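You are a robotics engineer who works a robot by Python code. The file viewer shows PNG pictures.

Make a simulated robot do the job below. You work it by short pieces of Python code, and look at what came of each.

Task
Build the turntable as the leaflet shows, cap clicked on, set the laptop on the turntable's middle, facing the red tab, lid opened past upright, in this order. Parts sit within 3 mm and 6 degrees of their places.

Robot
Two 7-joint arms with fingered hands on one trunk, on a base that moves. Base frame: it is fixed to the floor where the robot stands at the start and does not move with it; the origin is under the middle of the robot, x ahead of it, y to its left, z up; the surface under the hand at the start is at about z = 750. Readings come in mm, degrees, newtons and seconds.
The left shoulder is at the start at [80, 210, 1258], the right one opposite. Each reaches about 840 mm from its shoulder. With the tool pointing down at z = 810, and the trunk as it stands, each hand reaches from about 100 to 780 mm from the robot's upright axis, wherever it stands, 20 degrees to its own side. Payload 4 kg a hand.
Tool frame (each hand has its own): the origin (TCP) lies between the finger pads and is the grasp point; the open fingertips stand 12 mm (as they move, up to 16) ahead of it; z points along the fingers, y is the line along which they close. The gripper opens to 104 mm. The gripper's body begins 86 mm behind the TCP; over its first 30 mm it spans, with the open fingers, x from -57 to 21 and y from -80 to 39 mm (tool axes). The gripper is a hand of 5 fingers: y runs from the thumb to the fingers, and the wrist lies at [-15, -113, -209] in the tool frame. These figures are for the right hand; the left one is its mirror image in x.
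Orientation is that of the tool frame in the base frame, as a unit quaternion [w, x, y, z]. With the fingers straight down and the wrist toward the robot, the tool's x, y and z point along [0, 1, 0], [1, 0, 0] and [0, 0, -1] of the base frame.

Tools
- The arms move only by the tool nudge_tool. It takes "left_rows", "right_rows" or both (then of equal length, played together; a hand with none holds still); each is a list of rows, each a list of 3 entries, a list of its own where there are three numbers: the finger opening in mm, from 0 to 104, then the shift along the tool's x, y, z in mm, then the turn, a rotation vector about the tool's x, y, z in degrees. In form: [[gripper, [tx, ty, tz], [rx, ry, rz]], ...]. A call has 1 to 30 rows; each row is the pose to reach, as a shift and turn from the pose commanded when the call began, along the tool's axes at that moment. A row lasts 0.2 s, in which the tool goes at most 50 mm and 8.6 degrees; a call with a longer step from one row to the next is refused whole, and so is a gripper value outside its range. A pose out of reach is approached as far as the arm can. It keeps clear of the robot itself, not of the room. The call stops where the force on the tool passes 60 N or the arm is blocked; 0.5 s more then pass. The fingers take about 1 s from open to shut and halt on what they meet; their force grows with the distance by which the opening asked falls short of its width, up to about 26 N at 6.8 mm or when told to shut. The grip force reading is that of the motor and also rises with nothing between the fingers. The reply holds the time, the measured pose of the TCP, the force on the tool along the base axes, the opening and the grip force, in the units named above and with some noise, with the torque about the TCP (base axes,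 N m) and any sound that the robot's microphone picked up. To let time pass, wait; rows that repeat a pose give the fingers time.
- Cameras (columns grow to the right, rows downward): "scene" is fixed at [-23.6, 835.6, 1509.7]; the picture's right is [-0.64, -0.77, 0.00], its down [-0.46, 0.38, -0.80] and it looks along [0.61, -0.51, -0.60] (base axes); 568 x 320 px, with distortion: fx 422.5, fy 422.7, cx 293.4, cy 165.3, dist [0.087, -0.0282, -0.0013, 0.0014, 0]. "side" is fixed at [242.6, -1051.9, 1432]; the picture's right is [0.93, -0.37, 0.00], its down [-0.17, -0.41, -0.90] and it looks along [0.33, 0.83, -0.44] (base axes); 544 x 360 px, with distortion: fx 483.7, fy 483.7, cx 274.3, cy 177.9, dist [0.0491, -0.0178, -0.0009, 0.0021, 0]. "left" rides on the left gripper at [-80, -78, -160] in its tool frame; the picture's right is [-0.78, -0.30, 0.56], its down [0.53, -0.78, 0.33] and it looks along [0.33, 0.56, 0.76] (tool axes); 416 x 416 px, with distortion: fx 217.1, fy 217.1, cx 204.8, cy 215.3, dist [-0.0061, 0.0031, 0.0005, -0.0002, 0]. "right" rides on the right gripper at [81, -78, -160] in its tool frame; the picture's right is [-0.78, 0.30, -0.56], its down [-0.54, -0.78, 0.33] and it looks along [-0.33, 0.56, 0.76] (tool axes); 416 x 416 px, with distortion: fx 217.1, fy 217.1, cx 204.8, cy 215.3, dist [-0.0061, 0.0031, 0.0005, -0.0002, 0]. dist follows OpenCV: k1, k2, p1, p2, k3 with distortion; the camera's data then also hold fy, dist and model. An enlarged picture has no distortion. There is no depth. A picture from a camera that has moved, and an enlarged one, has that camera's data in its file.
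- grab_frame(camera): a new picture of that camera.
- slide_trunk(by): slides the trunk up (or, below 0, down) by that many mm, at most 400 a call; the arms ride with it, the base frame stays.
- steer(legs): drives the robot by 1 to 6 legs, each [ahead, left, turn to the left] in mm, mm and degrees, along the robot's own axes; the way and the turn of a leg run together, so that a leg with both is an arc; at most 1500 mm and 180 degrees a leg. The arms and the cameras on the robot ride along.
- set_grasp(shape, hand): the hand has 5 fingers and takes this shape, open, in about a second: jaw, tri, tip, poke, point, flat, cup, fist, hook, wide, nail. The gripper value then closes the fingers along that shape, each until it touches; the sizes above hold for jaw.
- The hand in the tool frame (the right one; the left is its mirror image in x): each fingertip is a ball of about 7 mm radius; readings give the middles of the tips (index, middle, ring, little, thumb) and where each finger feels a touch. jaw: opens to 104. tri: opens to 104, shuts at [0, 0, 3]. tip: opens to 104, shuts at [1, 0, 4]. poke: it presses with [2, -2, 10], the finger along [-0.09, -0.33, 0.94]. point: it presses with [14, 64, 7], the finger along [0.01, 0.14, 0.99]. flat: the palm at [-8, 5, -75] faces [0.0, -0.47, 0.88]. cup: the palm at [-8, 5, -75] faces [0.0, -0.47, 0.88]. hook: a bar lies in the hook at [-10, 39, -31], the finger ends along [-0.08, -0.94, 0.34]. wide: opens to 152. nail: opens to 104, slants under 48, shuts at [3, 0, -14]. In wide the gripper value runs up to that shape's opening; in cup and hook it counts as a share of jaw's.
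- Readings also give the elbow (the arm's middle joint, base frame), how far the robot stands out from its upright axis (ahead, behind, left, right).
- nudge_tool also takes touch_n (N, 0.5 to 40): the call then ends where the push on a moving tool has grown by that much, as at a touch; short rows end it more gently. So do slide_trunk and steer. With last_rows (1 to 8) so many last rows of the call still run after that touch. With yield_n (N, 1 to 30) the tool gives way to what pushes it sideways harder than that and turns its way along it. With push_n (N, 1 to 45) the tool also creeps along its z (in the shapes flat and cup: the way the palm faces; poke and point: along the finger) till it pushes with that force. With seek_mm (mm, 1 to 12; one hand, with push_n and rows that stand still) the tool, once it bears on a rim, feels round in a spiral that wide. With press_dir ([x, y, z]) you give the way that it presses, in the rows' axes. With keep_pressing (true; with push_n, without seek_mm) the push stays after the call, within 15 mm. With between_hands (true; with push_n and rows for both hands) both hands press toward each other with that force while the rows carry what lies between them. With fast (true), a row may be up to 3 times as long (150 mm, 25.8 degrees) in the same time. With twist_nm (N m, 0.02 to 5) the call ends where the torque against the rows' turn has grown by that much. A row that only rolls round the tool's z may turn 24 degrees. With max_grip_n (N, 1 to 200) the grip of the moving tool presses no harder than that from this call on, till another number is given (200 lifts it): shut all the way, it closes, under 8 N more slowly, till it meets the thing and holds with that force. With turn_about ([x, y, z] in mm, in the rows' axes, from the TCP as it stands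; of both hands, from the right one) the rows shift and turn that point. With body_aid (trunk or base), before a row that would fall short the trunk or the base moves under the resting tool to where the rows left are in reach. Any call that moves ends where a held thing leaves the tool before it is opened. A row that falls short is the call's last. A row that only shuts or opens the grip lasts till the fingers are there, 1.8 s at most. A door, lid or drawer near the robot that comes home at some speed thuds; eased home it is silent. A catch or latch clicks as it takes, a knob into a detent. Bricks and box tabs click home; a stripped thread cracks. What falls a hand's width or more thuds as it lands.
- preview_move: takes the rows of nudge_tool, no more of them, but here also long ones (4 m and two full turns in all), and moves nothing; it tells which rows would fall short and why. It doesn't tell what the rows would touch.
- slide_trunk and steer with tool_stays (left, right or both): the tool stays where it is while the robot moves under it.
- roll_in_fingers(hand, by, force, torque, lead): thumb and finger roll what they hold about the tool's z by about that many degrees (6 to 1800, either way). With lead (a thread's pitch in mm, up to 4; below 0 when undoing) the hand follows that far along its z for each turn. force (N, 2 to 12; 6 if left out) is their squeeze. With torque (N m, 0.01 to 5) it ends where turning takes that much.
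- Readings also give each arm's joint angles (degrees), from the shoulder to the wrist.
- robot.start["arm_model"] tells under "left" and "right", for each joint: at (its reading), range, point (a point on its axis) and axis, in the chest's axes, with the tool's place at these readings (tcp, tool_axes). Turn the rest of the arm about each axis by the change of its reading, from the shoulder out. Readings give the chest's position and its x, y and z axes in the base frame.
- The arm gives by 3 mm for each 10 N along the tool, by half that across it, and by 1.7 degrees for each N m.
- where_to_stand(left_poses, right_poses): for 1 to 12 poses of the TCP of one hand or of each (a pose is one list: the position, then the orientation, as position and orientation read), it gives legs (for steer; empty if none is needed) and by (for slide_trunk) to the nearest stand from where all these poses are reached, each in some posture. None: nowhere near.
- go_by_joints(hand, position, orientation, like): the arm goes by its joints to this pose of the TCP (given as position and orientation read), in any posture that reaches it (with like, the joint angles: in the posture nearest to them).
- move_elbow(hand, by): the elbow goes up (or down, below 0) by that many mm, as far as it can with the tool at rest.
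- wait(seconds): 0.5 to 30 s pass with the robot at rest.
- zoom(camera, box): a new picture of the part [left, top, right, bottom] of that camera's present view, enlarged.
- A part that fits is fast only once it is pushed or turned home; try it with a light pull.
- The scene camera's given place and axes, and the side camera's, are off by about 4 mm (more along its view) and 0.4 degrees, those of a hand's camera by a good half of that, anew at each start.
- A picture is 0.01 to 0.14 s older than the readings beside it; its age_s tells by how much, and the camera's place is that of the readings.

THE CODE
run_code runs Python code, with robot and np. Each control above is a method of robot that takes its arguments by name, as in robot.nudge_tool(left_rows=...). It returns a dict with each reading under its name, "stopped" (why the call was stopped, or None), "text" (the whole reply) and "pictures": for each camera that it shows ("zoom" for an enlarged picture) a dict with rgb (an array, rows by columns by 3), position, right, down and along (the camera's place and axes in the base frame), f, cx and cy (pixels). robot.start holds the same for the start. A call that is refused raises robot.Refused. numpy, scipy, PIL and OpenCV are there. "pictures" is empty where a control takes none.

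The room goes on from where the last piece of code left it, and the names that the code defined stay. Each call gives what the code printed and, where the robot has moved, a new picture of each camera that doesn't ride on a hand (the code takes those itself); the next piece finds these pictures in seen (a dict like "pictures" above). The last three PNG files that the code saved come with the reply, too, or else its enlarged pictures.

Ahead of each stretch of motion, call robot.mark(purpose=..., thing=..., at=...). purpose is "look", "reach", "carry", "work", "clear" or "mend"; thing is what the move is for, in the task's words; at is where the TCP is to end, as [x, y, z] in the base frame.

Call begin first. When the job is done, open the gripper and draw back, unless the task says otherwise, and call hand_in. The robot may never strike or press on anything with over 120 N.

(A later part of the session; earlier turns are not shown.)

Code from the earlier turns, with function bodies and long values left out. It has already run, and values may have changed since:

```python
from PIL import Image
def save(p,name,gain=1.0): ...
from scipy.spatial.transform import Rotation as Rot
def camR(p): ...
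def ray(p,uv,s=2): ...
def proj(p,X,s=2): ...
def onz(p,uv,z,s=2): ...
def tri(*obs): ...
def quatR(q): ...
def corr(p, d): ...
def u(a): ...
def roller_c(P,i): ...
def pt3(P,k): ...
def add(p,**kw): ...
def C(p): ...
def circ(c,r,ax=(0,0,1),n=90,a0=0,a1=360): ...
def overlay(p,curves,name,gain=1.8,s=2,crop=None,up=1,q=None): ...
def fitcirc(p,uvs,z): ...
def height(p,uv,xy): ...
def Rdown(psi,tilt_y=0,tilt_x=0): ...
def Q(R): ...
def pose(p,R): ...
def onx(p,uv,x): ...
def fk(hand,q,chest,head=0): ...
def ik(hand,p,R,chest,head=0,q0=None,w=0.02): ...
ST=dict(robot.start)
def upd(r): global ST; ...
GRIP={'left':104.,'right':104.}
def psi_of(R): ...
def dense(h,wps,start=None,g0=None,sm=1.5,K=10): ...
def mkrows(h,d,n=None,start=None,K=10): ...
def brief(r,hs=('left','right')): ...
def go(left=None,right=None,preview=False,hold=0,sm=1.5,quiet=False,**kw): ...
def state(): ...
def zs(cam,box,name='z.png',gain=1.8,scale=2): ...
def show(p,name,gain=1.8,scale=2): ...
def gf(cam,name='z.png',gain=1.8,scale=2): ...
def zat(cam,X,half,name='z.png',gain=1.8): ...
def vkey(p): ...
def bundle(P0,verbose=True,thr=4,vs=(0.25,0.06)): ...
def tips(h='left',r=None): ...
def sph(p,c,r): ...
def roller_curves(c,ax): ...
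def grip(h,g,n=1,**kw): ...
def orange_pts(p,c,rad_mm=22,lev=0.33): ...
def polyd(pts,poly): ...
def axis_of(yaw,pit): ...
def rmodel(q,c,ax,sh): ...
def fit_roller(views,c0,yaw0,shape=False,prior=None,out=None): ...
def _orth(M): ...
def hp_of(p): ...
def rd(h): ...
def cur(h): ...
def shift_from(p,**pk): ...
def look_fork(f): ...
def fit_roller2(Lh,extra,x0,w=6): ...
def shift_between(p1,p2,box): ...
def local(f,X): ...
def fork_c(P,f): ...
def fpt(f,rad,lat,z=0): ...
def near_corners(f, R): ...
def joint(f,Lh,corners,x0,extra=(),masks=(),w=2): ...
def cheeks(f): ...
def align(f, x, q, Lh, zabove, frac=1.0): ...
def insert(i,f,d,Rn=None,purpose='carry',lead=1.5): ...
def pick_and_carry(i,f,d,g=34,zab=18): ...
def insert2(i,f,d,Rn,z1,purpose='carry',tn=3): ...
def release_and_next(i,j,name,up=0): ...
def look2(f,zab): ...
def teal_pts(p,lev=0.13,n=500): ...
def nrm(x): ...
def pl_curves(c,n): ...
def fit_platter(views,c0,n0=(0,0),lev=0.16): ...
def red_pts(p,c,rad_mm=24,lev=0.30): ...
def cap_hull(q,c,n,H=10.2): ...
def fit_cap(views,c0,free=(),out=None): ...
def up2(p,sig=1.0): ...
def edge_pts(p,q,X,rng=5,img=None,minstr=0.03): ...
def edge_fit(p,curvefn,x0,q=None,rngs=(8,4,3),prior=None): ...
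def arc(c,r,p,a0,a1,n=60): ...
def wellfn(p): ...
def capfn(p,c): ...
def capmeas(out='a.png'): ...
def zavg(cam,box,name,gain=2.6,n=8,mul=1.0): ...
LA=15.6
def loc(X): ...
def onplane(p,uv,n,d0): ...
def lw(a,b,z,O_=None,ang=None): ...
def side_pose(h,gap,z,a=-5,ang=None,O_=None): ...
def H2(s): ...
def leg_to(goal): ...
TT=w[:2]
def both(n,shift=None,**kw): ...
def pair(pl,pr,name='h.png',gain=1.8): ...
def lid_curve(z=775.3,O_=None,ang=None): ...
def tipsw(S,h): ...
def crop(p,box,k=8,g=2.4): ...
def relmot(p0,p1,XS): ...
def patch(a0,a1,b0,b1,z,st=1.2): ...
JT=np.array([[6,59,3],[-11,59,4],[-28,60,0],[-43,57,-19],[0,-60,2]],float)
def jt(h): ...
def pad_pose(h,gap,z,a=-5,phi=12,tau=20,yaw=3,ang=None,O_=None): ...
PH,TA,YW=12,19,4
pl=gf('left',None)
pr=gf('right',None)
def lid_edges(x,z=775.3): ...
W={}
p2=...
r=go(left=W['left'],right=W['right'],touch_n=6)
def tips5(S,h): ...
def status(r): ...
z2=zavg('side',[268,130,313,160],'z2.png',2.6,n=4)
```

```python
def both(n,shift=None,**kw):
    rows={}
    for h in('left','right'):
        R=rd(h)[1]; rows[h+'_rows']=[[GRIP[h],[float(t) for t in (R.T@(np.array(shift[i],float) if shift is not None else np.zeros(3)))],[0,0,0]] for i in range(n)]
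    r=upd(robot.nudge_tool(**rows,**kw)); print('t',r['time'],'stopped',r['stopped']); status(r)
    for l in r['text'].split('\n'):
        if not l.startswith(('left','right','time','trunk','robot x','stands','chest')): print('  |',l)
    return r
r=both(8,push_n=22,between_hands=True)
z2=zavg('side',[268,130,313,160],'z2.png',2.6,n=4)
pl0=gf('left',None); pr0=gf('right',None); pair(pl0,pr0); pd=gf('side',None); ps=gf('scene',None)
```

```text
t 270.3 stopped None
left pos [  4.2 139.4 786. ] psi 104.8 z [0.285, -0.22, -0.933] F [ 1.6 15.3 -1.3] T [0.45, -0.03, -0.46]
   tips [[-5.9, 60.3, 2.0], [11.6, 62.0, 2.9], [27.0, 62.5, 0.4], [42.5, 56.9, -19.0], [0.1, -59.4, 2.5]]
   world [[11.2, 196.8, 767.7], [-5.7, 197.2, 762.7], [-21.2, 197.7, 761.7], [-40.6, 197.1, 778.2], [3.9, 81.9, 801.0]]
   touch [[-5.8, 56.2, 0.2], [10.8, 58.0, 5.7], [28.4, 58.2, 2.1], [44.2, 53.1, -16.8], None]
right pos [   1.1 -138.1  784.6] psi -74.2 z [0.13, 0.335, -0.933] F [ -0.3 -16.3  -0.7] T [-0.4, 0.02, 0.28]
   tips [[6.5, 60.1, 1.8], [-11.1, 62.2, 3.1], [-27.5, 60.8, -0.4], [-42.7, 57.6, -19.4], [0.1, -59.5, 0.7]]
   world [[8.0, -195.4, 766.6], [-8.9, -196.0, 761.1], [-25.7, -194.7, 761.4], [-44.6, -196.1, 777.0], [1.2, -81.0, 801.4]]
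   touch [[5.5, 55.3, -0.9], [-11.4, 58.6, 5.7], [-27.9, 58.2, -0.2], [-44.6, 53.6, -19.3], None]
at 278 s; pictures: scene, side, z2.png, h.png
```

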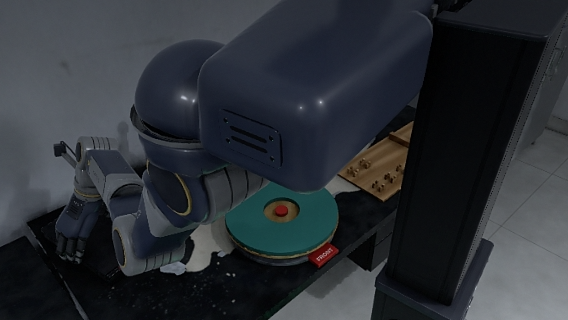

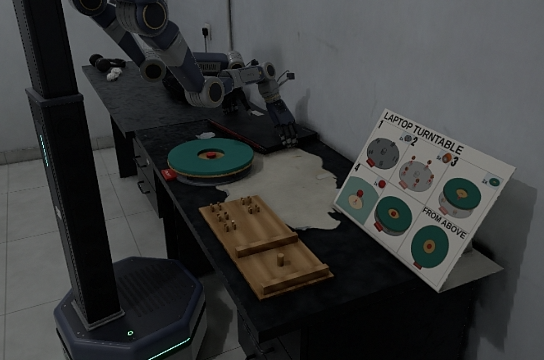

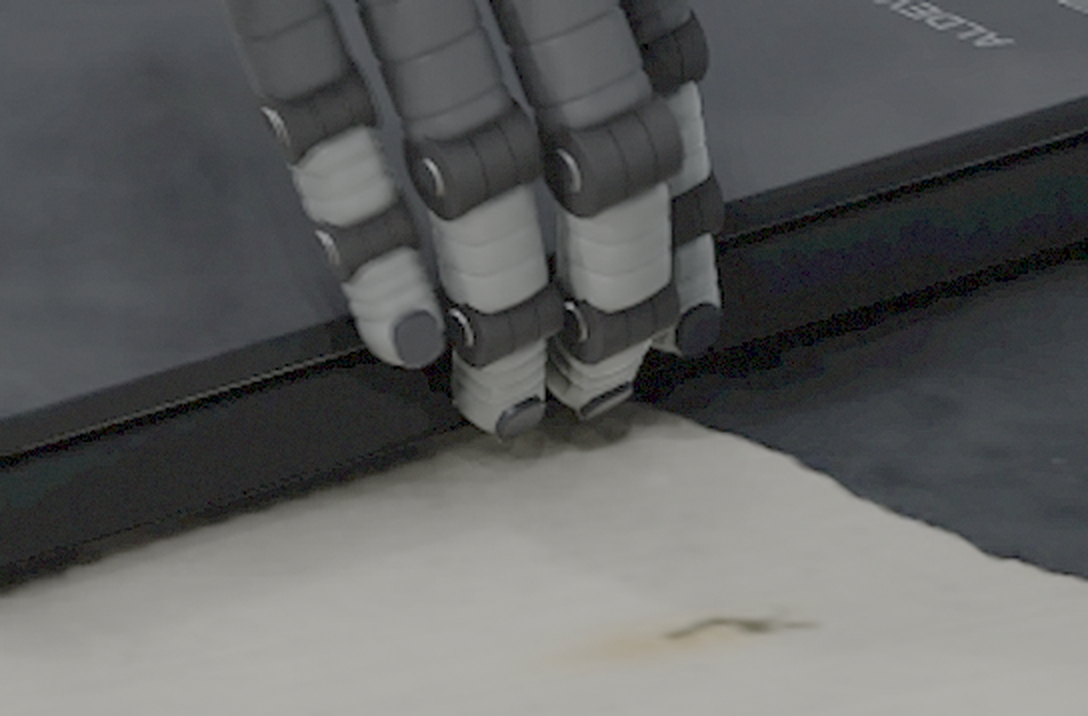

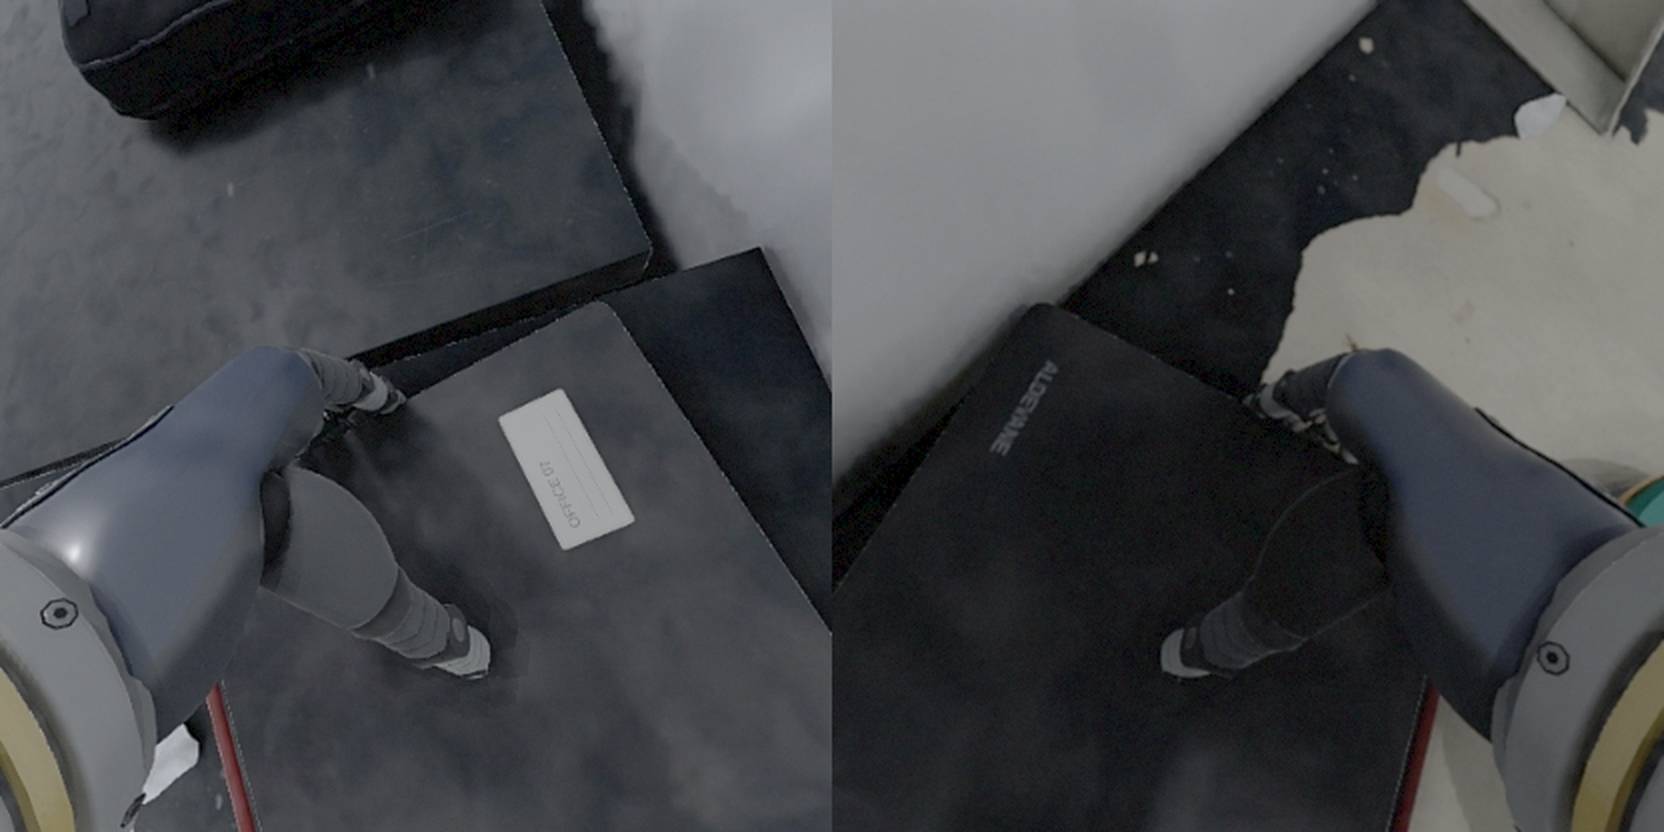

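```python
robot.mark(purpose='carry',thing='laptop',at=[628,238,836])
L0=dict(ST)
r=both(9,shift=[[0,0,z] for z in (0,0,1.5,4,7,10,12,12,12)],push_n=27,between_hands=True)
pl=gf('left',None); pr=gf('right',None); pair(pl,pr)
z=zat('side',lw(-10,-190,765),45,'z.png',2.4)
overlay(z,[lid_curve(),lid_curve(783.3),np.array([lw(-127.5,-191,770)]),np.array([lw(-127.5,-191,778)])],'o.png',2.4)
def slipcheck(pl0,pl,pr0,pr):
  for h,p0,p1,XS,bb in (('left',pl0,pl,[patch(50,115,90,180,775.3),patch(118,126,60,190,775.3),patch(-126,-112,0,110,776),patch(30,120,189,196,775.3)],193),
                   ('right',pr0,pr,[patch(85,118,-180,-110,775.3),patch(118,126,-190,-60,775.3),patch(-126,-112,-110,0,776),patch(30,120,-194,-187,775.3)],-191)):
    x,mv=relmot(p0,p1,XS); 
    print(h,np.round(x,2).tolist(),[np.round([(d:=mv(x,lw(a,bb,762)[None])[0]-lw(a,bb,762))@u(LA),d@u(LA+90),d[2]],1).tolist() for a in(-125,-5,120)])
slipcheck(pl0,pl,pr0,pr)
```

```text
t 280.8 stopped None
left pos [  3.8 143.9 792.4] psi 105.5 z [0.282, -0.231, -0.931] F [  1.  27. -12.] T [0.0, -0.14, -0.28]
   tips [[-5.9, 57.0, 2.1], [11.0, 58.5, 4.0], [27.6, 58.7, -0.4], [42.5, 56.9, -19.0], [0.1, -59.4, 2.5]]
   world [[10.1, 197.9, 774.2], [-6.0, 197.7, 768.6], [-23.2, 198.1, 769.3], [-41.7, 201.0, 784.2], [4.2, 86.5, 808.2]]
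   touch [[-7.0, 52.5, 2.4], [11.0, 55.1, 5.6], [27.6, 55.2, 1.8], None, None]
right pos [   0.3 -141.9  789.4] psi -74.1 z [0.12, 0.349, -0.929] F [ -0.7 -26.5 -11.4] T [0.11, -0.16, 0.44]
   tips [[6.1, 56.6, 3.2], [-10.8, 58.7, 4.1], [-27.8, 59.8, 0.0], [-42.6, 52.9, -17.5], [0.1, -59.5, 0.7]]
   world [[7.2, -195.1, 770.1], [-9.1, -195.8, 765.2], [-26.6, -197.1, 765.3], [-44.7, -194.9, 780.7], [0.3, -85.1, 807.2]]
   touch [[6.4, 51.9, 1.7], [-11.5, 54.4, 5.3], [-28.7, 54.2, 1.6], [-42.4, 50.1, -17.0], None]
left [0.38, -1.06, -2.31, 0.71, 1.47, -0.2, 1.01] [[-0.2, -0.3, 1.4], [-0.2, -0.7, -1.1], [-0.2, -1.1, -3.8]]
right [0.48, 0.55, -2.41, -1.63, 0.22, 0.39, 0.97] [[0.7, -1.0, 0.3], [0.7, -0.2, -1.0], [0.7, 0.6, -2.5]]
at 286 s; pictures: scene, side, h.png, z.png, o.png
```

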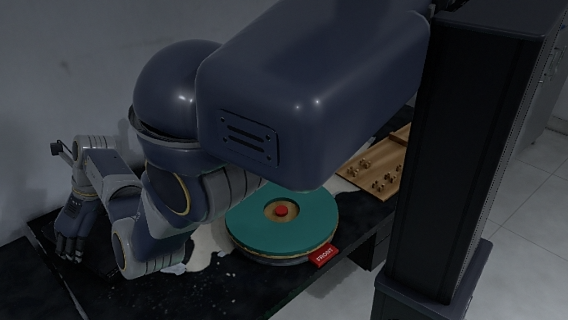

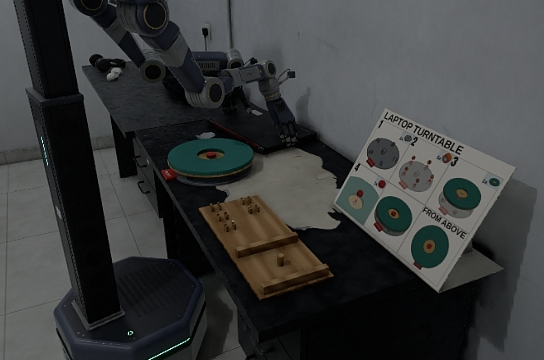

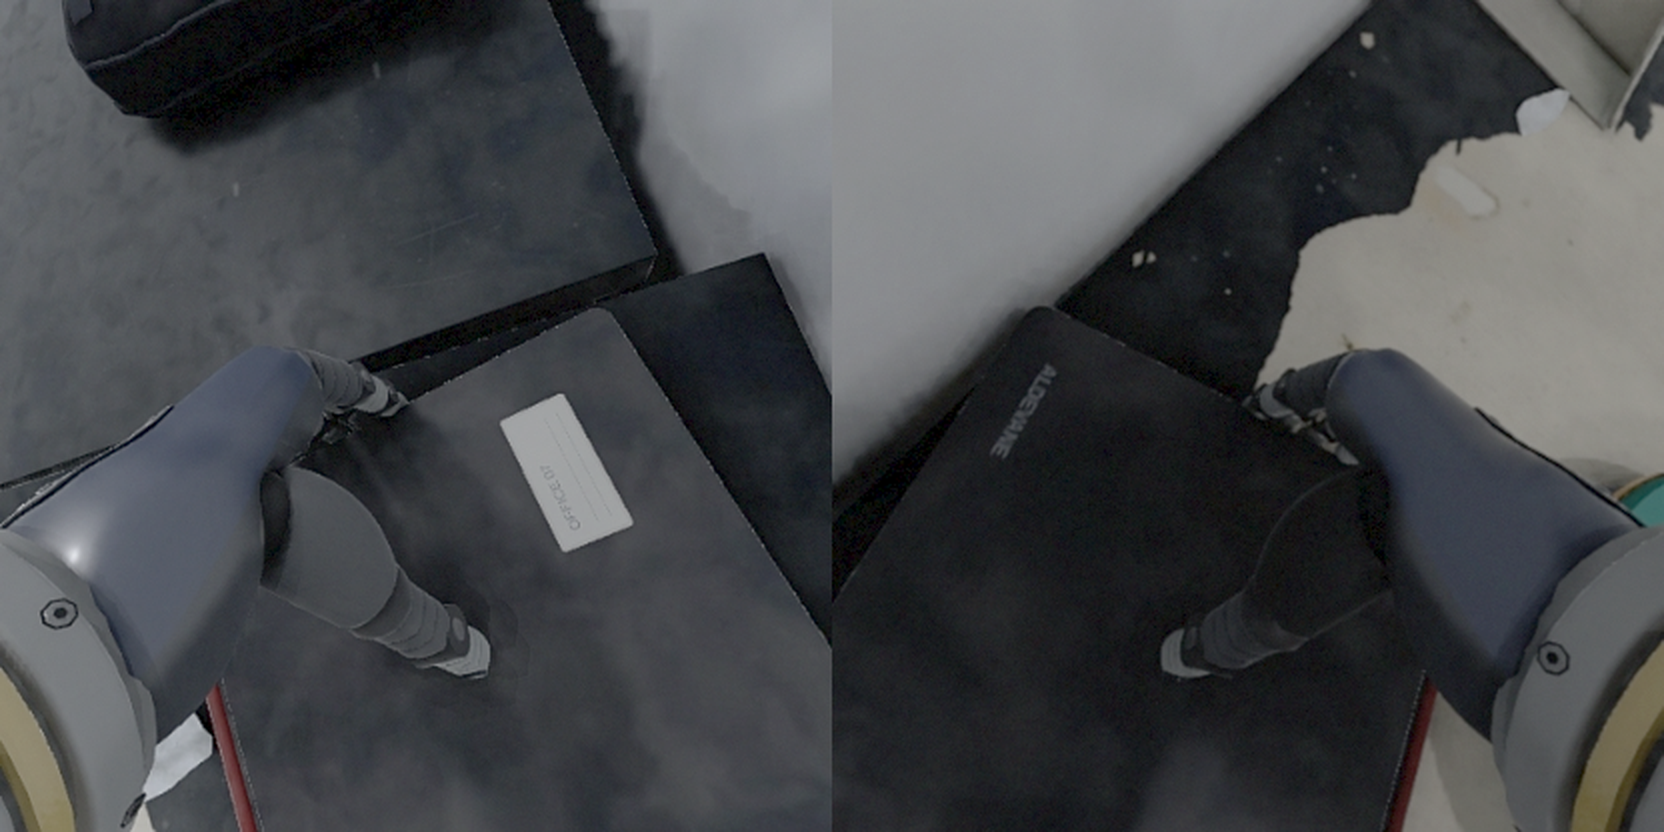

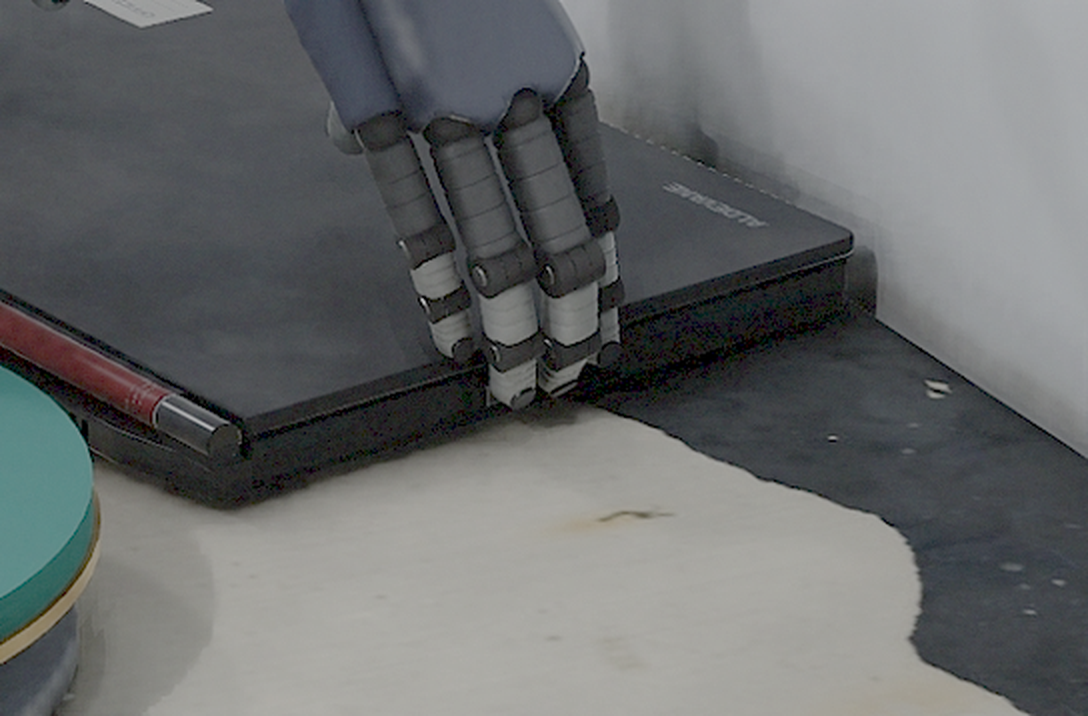

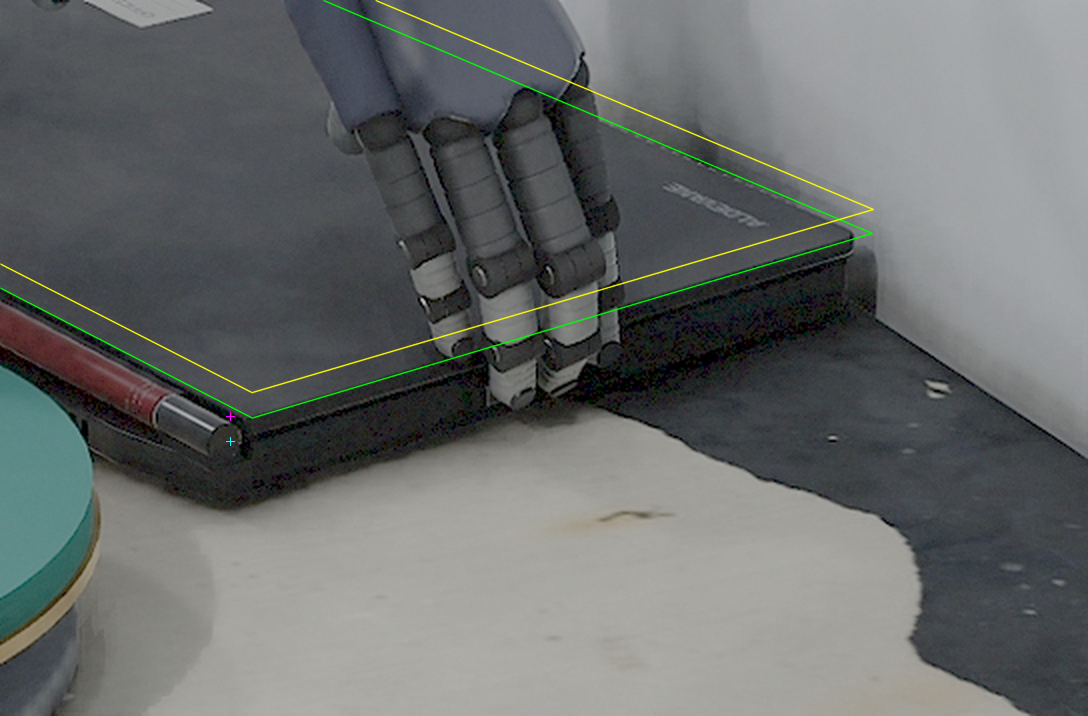

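```python
L1=dict(ST)
r=both(7,shift=[np.array([0,0,z])-u(LA)*z*0.4 for z in (2,5,8,11,13,13,13)],push_n=28,between_hands=True)
pl1=gf('left',None); pr1=gf('right',None); pair(pl1,pr1)
z=zat('side',lw(-10,-190,765),45,None,2.4)
overlay(z,[lid_curve(),lid_curve(788.3,lw(-7,0,0)),np.array([lw(-127.5,-191,770)]),np.array([lw(-134.5,-191,783)])],'o.png',2.4)
slipcheck(pl0,pl1,pr0,pr1)
```

```text
t 289.6 stopped None
left pos [ -2.3 142.3 805. ] psi 105.7 z [0.284, -0.227, -0.932] F [  0.7  28.2 -11.4] T [0.03, -0.14, -0.28]
   tips [[-5.9, 57.0, 2.1], [11.0, 58.5, 4.0], [28.6, 60.0, 0.2], [42.5, 56.9, -19.0], [0.1, -59.4, 2.5]]
   world [[3.8, 196.4, 787.0], [-12.3, 196.1, 781.4], [-30.3, 197.5, 780.9], [-48.0, 199.3, 796.9], [-1.8, 84.9, 820.6]]
   touch [[-6.4, 53.3, 3.7], [10.3, 55.0, 5.3], [27.2, 56.1, 2.4], None, None]
right pos [  -4.6 -141.4  802.5] psi -74.3 z [0.121, 0.343, -0.931] F [ -0.6 -28.  -11.8] T [-0.03, -0.13, 0.38]
   tips [[6.0, 57.8, 3.7], [-10.8, 58.7, 4.1], [-26.7, 59.7, 0.5], [-39.8, 48.0, -15.0], [0.1, -59.5, 0.7]]
   world [[2.1, -195.7, 782.7], [-14.2, -195.4, 778.7], [-30.5, -196.4, 778.5], [-46.6, -189.1, 793.9], [-4.4, -84.5, 820.0]]
   touch [[5.4, 53.7, 2.5], [-11.1, 55.5, 4.8], [-27.1, 54.7, 1.8], [-43.3, 52.9, -10.9], None]
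left [-0.67, -1.07, -2.95, 1.82, -0.88, -0.35, 1.05] [[-0.1, 0.5, -4.6], [-0.1, -0.2, -1.8], [-0.2, -1.1, 1.1]]
right [0.12, -0.71, -6.97, -0.24, -0.7, 0.29, 1.0] [[0.4, -1.5, -8.0], [0.4, -0.9, -6.7], [0.4, -0.3, -5.4]]
at 294 s; pictures: scene, side, h.png, o.png
```

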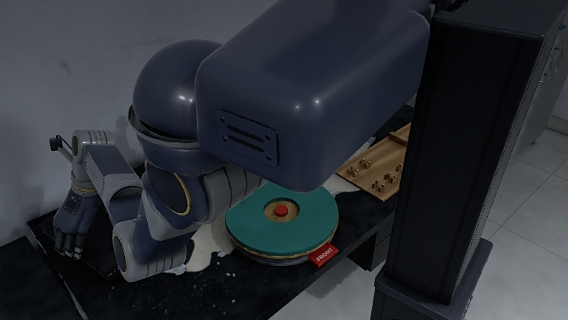

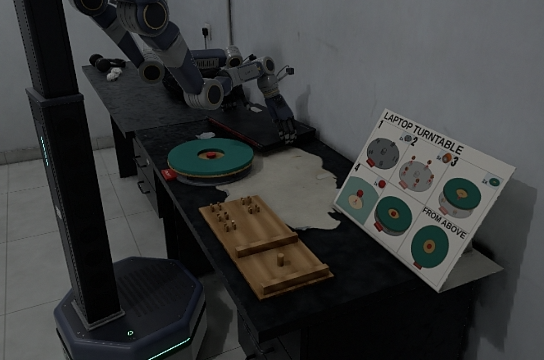

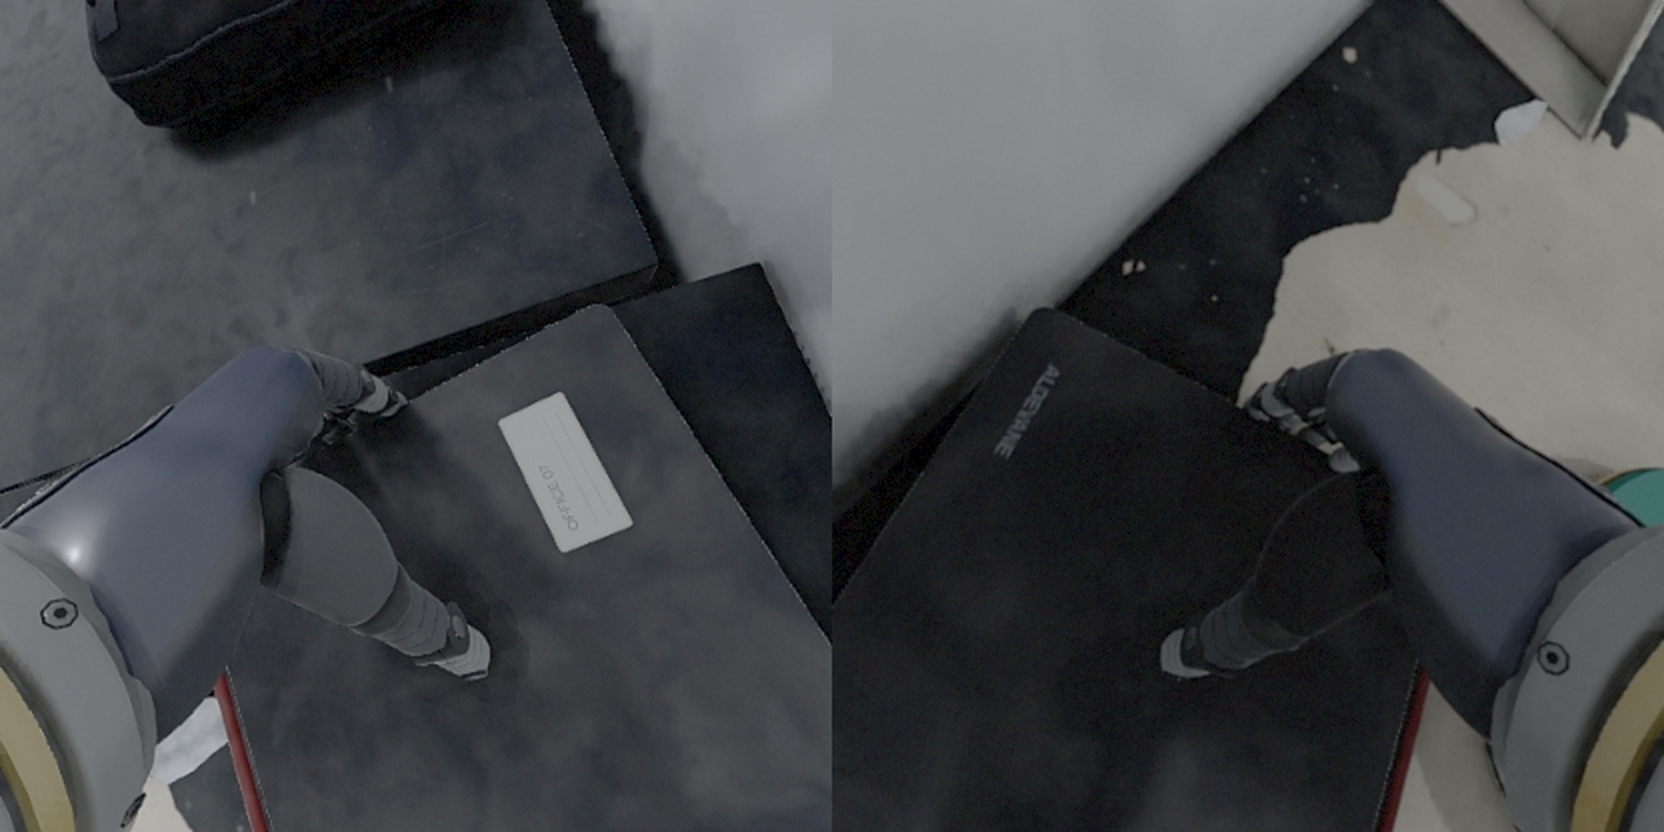

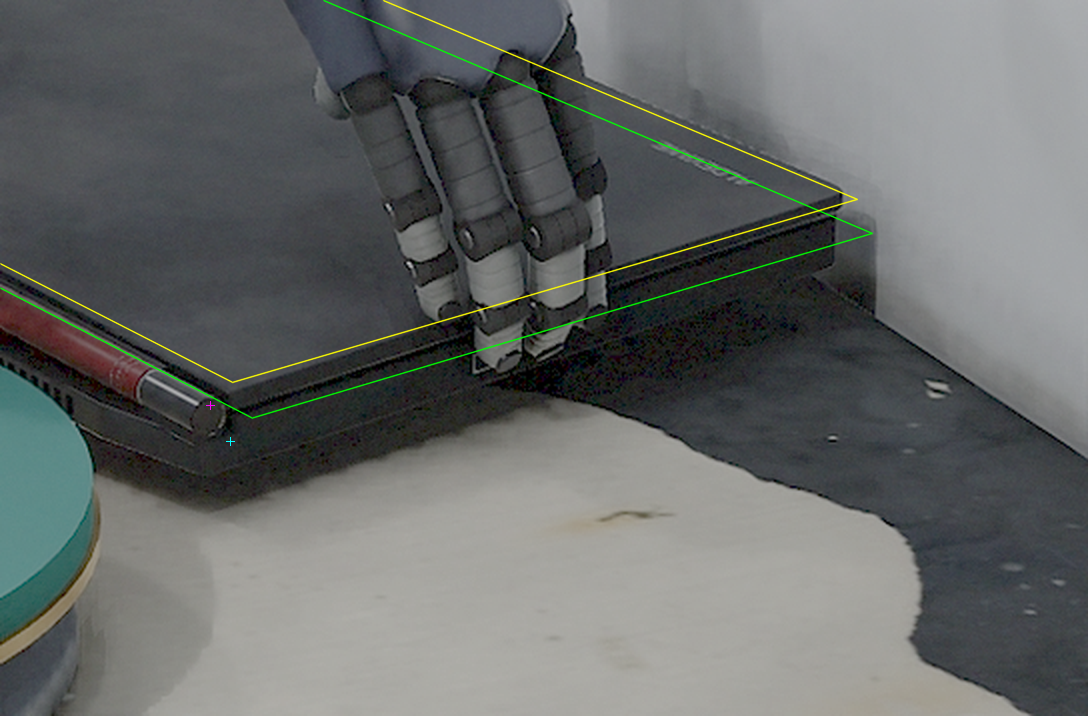

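```python
pl2=gf('left',None); pr2=gf('right',None)
z3=zat('side',lw(-10,-190,765),45,None,2.4)
print(shift_between(z,z3,(140,360,260,460)),shift_between(z,z3,(640,130,860,280)),shift_between(z,z3,(460,200,600,340)))
print(shift_between(pl1,pl2,(480,380,650,560)),shift_between(pr1,pr2,(150,350,240,470)))
slipcheck(pl1,pl2,pr1,pr2)
z2=zavg('side',[268,128,313,158],'z2.png',2.6,n=3)
```

```text
([1.2200000286102295, -0.019999999552965164], 0.99) ([1.2699999809265137, 0.949999988079071], 1.0) ([1.3600000143051147, -0.44999998807907104], 0.97)
([0.9200000166893005, 0.20000000298023224], 1.0) ([0.33000001311302185, -2.4100000858306885], 0.99)
left [0.07, -0.37, 0.35, 0.28, -0.46, 0.01, 1.02] [[0.3, -0.3, -0.6], [0.3, -0.3, 0.5], [0.3, -0.3, 1.6]]
right [-0.87, -1.6, 1.24, 0.76, -1.24, 0.32, 0.9] [[0.1, -1.7, -2.0], [0.0, -1.0, 0.9], [-0.0, -0.3, 4.0]]
at 302 s; pictures: z2.png
```

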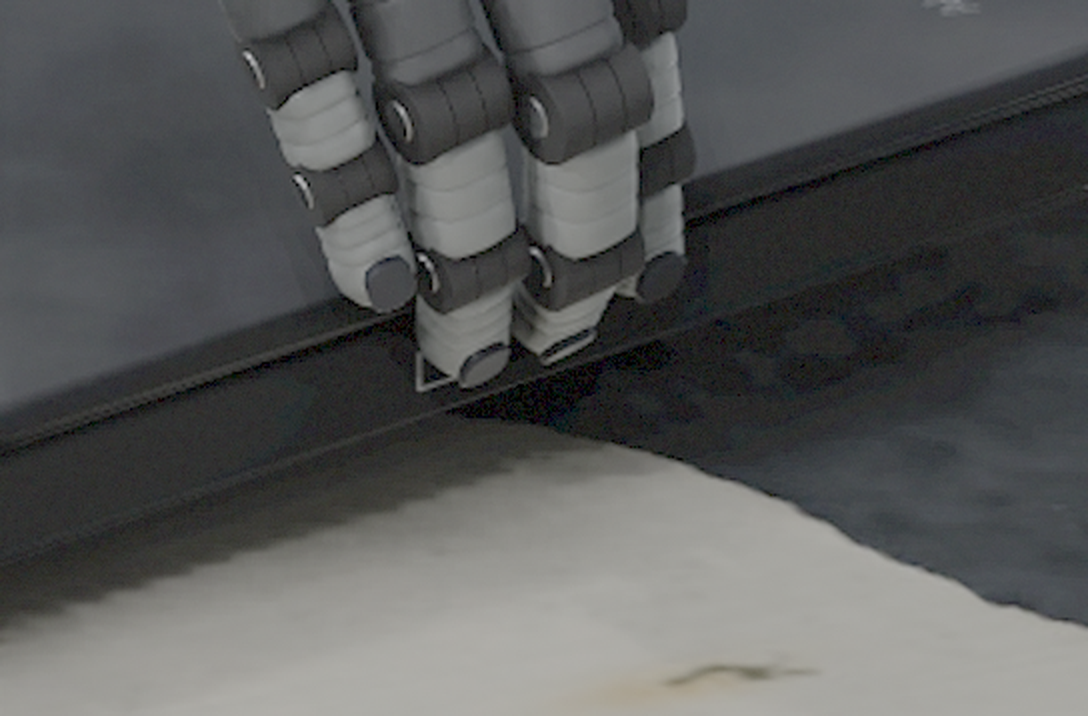

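```python
t=np.linspace(0,1,9)[1:]; sfun=3*t**2-2*t**3
r=both(9,shift=[np.array([0,0,60*s])-u(LA)*25*s**1.5 for s in list(sfun)+[1]],push_n=31,between_hands=True)
def mid(S): return (np.array(S['left_position'],float)+np.array(S['right_position'],float))/2
off=lw(-6.3,1,0)-mid(L0); off[2]=0
Cn=mid(r)+off; print('laptop centre now',Cn)
Fz=r['left_mean force'][2]+r['right_mean force'][2]
if r['stopped'] is None and Fz<-20 and mid(r)[2]>858:
    b0=np.array(r['robot x, y, heading']); goal=(b0[0]+TT[0]-Cn[0],b0[1]+TT[1]-Cn[1],b0[2]); print(goal,leg_to(goal))
    r=upd(robot.steer(legs=[leg_to(goal)])); print(r['stopped'],r['time'],r['robot x, y, heading']); status(r); print('centre',mid(r)+off)
pl2=gf('left',None); pr2=gf('right',None); pair(pl2,pr2)
zS=zat('side',np.array([TT[0],TT[1],810]),85,'z.png',2.2)
zC=zat('scene',np.array([TT[0],TT[1],810]),115,'c.png',2.2)
```

```text
t 306.5 stopped None
left pos [-26.1 141.6 865. ] psi 105.8 z [0.286, -0.226, -0.931] F [  0.2  30.2 -10.7] T [0.14, -0.14, -0.28]
   tips [[-5.9, 57.0, 2.1], [10.3, 59.7, 3.6], [28.6, 60.0, 0.2], [42.5, 56.9, -19.0], [0.1, -59.4, 2.5]]
   world [[-20.0, 195.7, 847.0], [-35.5, 196.8, 841.5], [-54.1, 196.8, 840.9], [-71.8, 198.6, 856.8], [-25.5, 84.3, 880.6]]
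   touch [[-6.5, 54.4, 3.0], [11.7, 56.2, 5.0], [28.4, 55.8, 1.4], None, None]
right pos [ -28.9 -140.8  862.5] psi -75.0 z [0.125, 0.341, -0.932] F [ -0.2 -31.4 -11.5] T [-0.08, -0.09, 0.3]
   tips [[6.0, 57.8, 3.7], [-11.4, 59.1, 3.8], [-27.8, 59.7, -0.2], [-42.6, 57.2, -19.6], [0.1, -59.5, 0.7]]
   world [[-22.9, -195.2, 842.7], [-39.9, -195.1, 838.7], [-56.8, -195.7, 839.0], [-75.3, -197.9, 854.9], [-28.1, -83.9, 879.9]]
   touch [[6.9, 53.9, 2.9], [-11.4, 55.9, 5.4], [-28.0, 55.6, 0.8], None, None]
laptop centre now [826.7 607.9 863.8]
Traceback (most recent call last):
  File "code114", line 6, in <module>
    Fz=r['left_mean force'][2]+r['right_mean force'][2]
       ~^^^^^^^^^^^^^^^^^^^
KeyError: 'left_mean force'
at 307 s; pictures: scene, side
```

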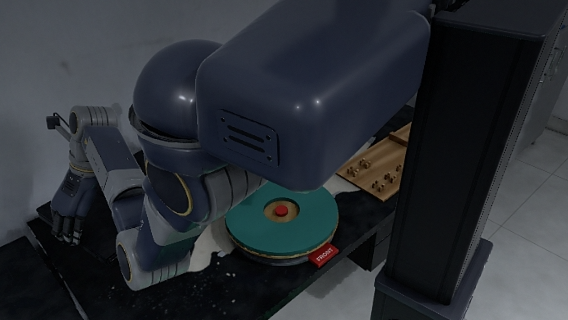

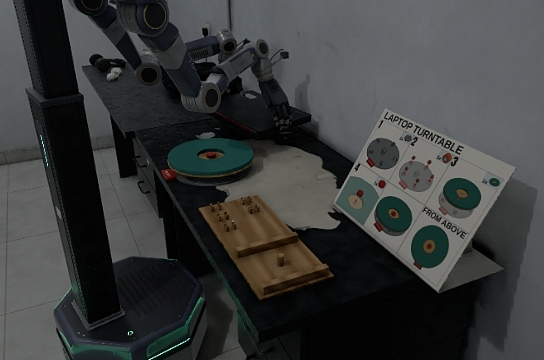

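```python
b0=np.array(ST['robot x, y, heading']); goal=(b0[0]+TT[0]-Cn[0],b0[1]+TT[1]-Cn[1],b0[2]); print(goal,leg_to(goal))
robot.mark(purpose='carry',thing='laptop',at=[635,237,836])
r=upd(robot.steer(legs=[leg_to(goal)])); print(r['stopped'],r['time'],r['robot x, y, heading']); status(r); print('centre',mid(r)+off)
pl2=gf('left',None); pr2=gf('right',None); pair(pl2,pr2)
zS=zat('side',np.array([TT[0],TT[1],810]),85,'z.png',2.2)
zC=zat('scene',np.array([TT[0],TT[1],810]),125,'c.png',2.2)
```

```text
(np.float64(45.61876630822792), np.float64(217.1260029751777), np.float64(15.3)) [-288.6916781963955, -165.14936317032448, 0.0]
None 310.4 [47.7, 218.9, 15.1]
left pos [-311.9  -21.6  865.8] psi 105.8 z [0.284, -0.226, -0.932] F [ -0.3  31.3 -12. ] T [0.1, -0.15, -0.31]
   tips [[-5.9, 57.0, 2.1], [11.2, 58.8, 4.1], [28.6, 60.0, 0.2], [42.5, 56.9, -19.0], [0.1, -59.4, 2.5]]
   world [[-305.9, 32.5, 847.8], [-322.2, 32.5, 842.0], [-340.0, 33.6, 841.7], [-357.6, 35.4, 857.7], [-311.3, -79.0, 881.4]]
   touch [[-6.1, 53.9, 3.4], [10.9, 55.9, 5.0], [28.9, 55.7, 0.7], None, None]
right pos [-313.6 -304.7  862.6] psi -74.9 z [0.127, 0.339, -0.932] F [ -0.2 -31.4 -11.4] T [-0.11, -0.11, 0.29]
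   tips [[6.0, 57.8, 3.7], [-10.7, 60.0, 4.4], [-27.8, 59.7, -0.2], [-42.6, 57.2, -19.6], [0.1, -59.5, 0.7]]
   world [[-307.4, -359.2, 842.9], [-323.6, -359.8, 838.3], [-341.3, -359.7, 839.2], [-359.9, -361.9, 855.1], [-312.8, -247.8, 879.9]]
   touch [[6.2, 53.6, 3.9], [-11.9, 56.2, 4.2], [-27.8, 56.0, 1.8], None, None]
centre [595.9 373.7 864.2]
at 317 s; pictures: scene, side, h.png, z.png, c.png
```

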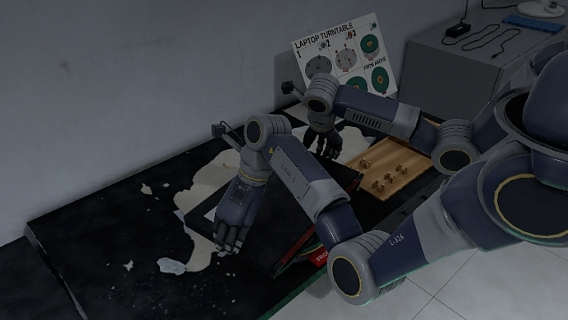

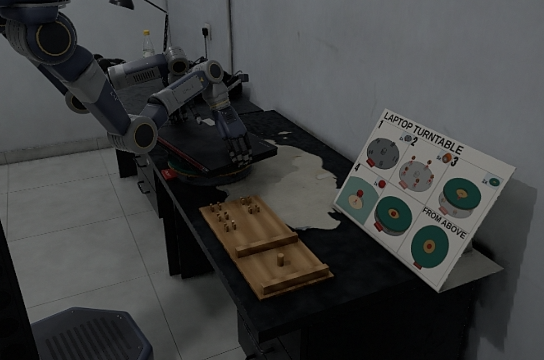

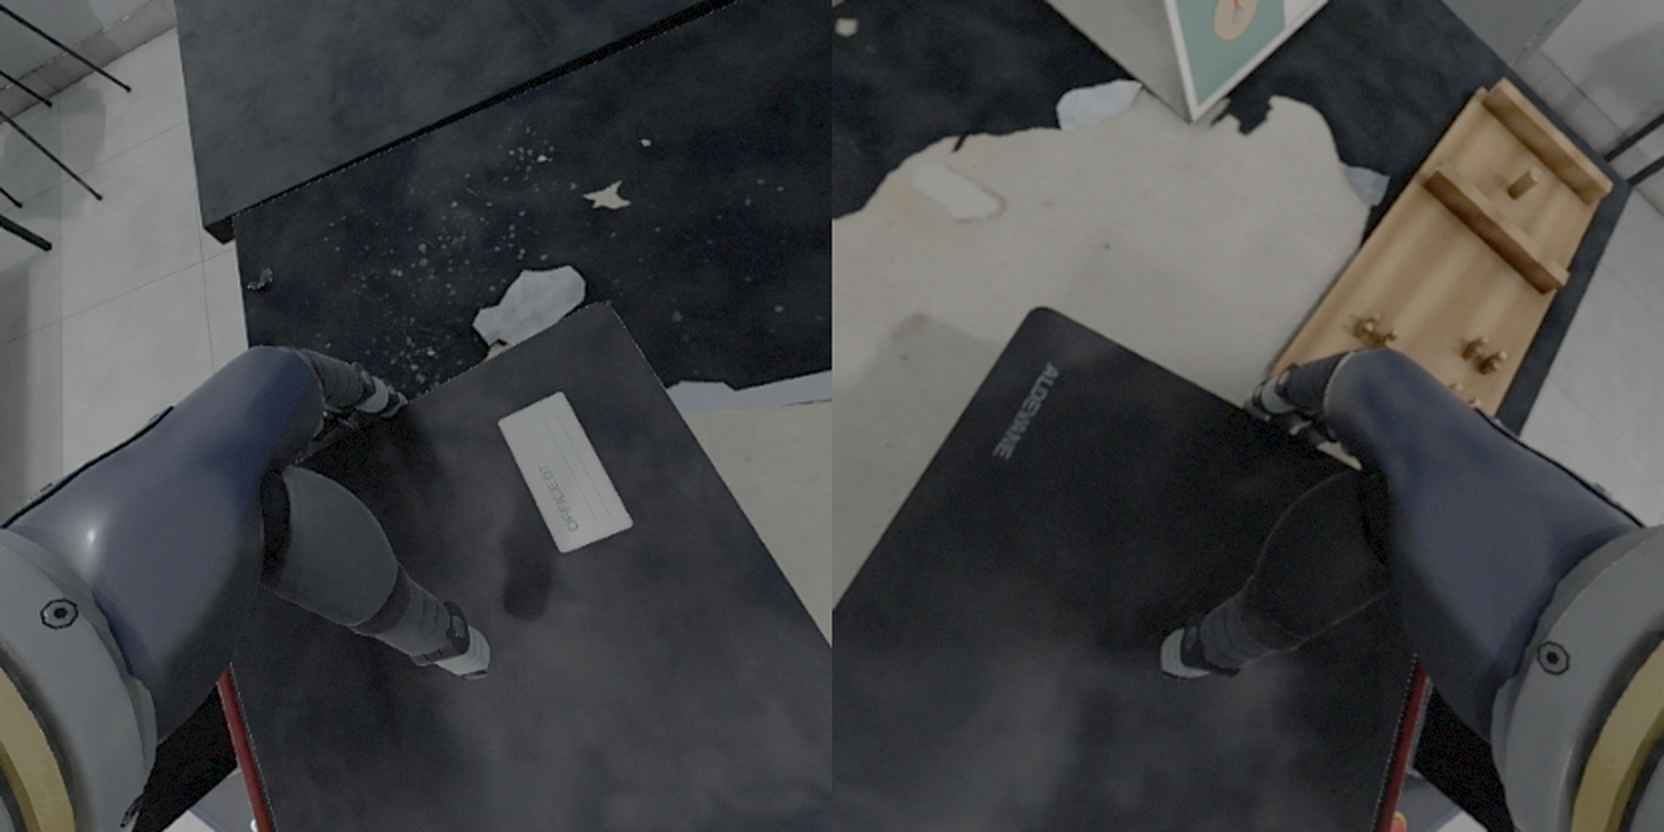

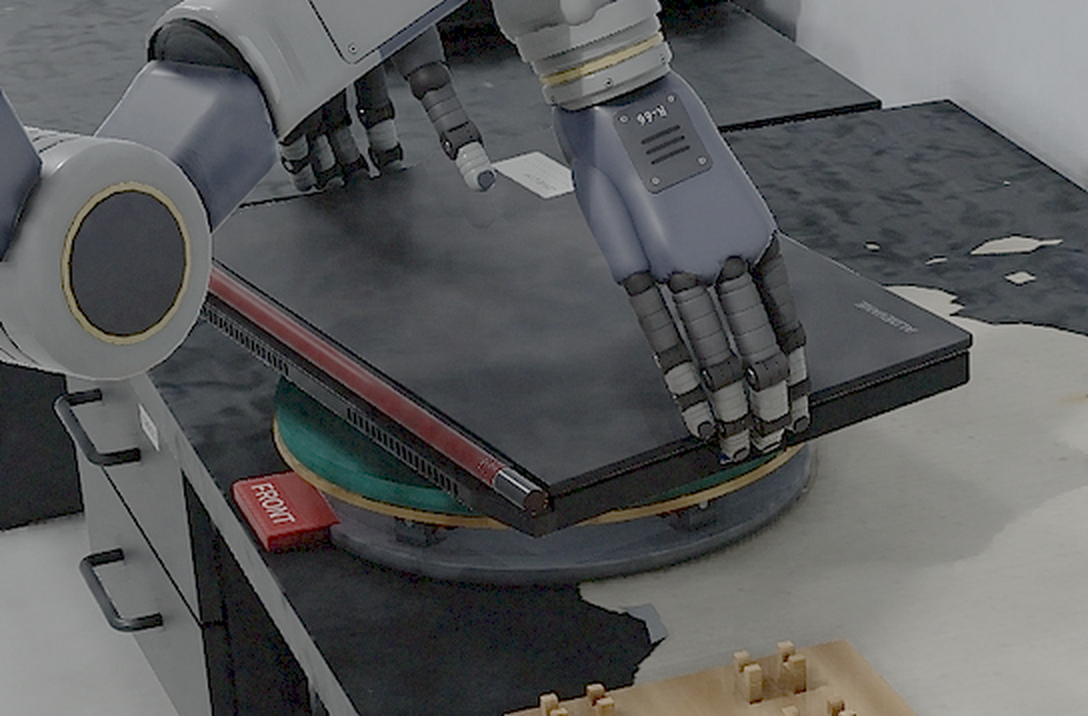

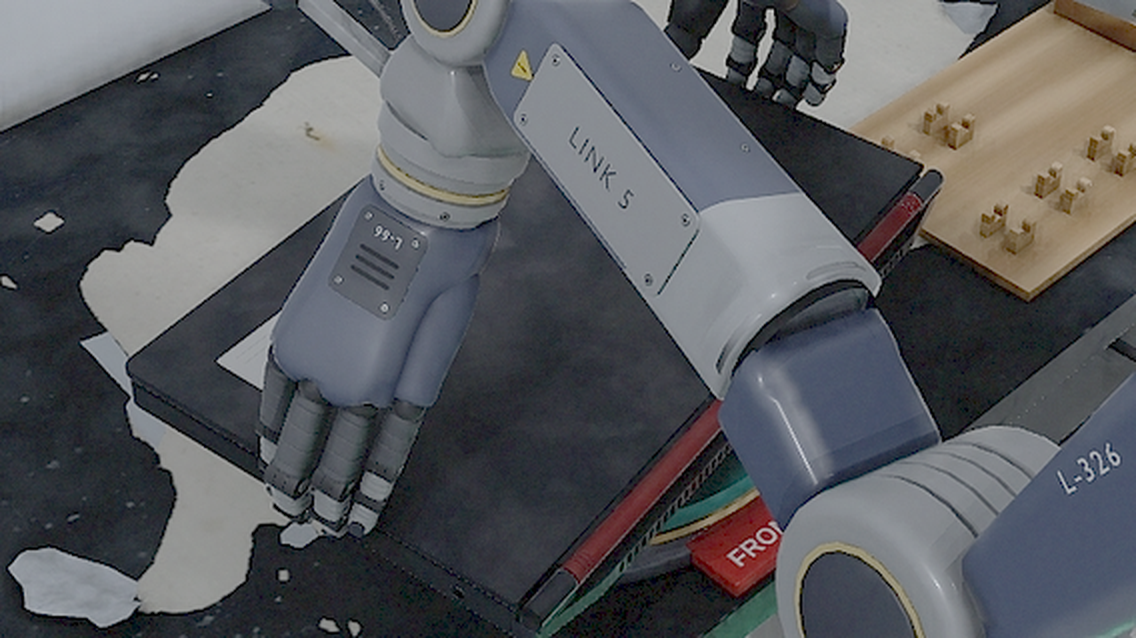

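```python
def LP(x):
    # laptop pose: centre x,y, z offset (from lying on desk), yaw, pitch(front up), roll(left up)
    R=Rot.from_euler('ZYX',[x[3],-x[4],x[5]],degrees=True).as_matrix(); c=np.array([x[0],x[1],762+x[2]])
    return lambda a,b,z: c+np.stack(np.broadcast_arrays(np.array(a,float)+6.3,np.array(b,float)-1,np.array(z,float)-762),-1)@R.T
def wire(x):
    L=LP(x); n=np.linspace(0,1,20)
    def poly(pts,z): return np.concatenate([L(a0+(a1-a0)*n,b0+(b1-b0)*n,z) for (a0,b0),(a1,b1) in zip(pts,pts[1:]+pts[:1])])
    return [poly([(-119.5,-191),(123.5,-191),(123.5,193),(-119.5,193)],775.3),poly([(-134,-191),(119,-191),(119,193),(-134,193)],750),L([-127.5]*2,[-191,193],770)]
x0=[595.9,373.7,73,15.4,1,0.7]
overlay(zS,wire(x0)+[circ(np.r_[TT[:2],799.8],138) if True else None],'z.png',2.4); overlay(zC,wire(x0)+[circ(np.r_[TT[:2],799.8],138)],'c.png',2.4)
overlay(pl2,wire(x0)[:1],'a.png',2.2); overlay(pr2,wire(x0)[:1],'b.png',2.2)
Image.fromarray(np.hstack([np.array(Image.open('a.png')),np.array(Image.open('b.png'))])).save('h.png')
import os; os.remove('a.png'); os.remove('b.png')
```

```text
at 317 s; pictures: z.png, c.png, h.png
```

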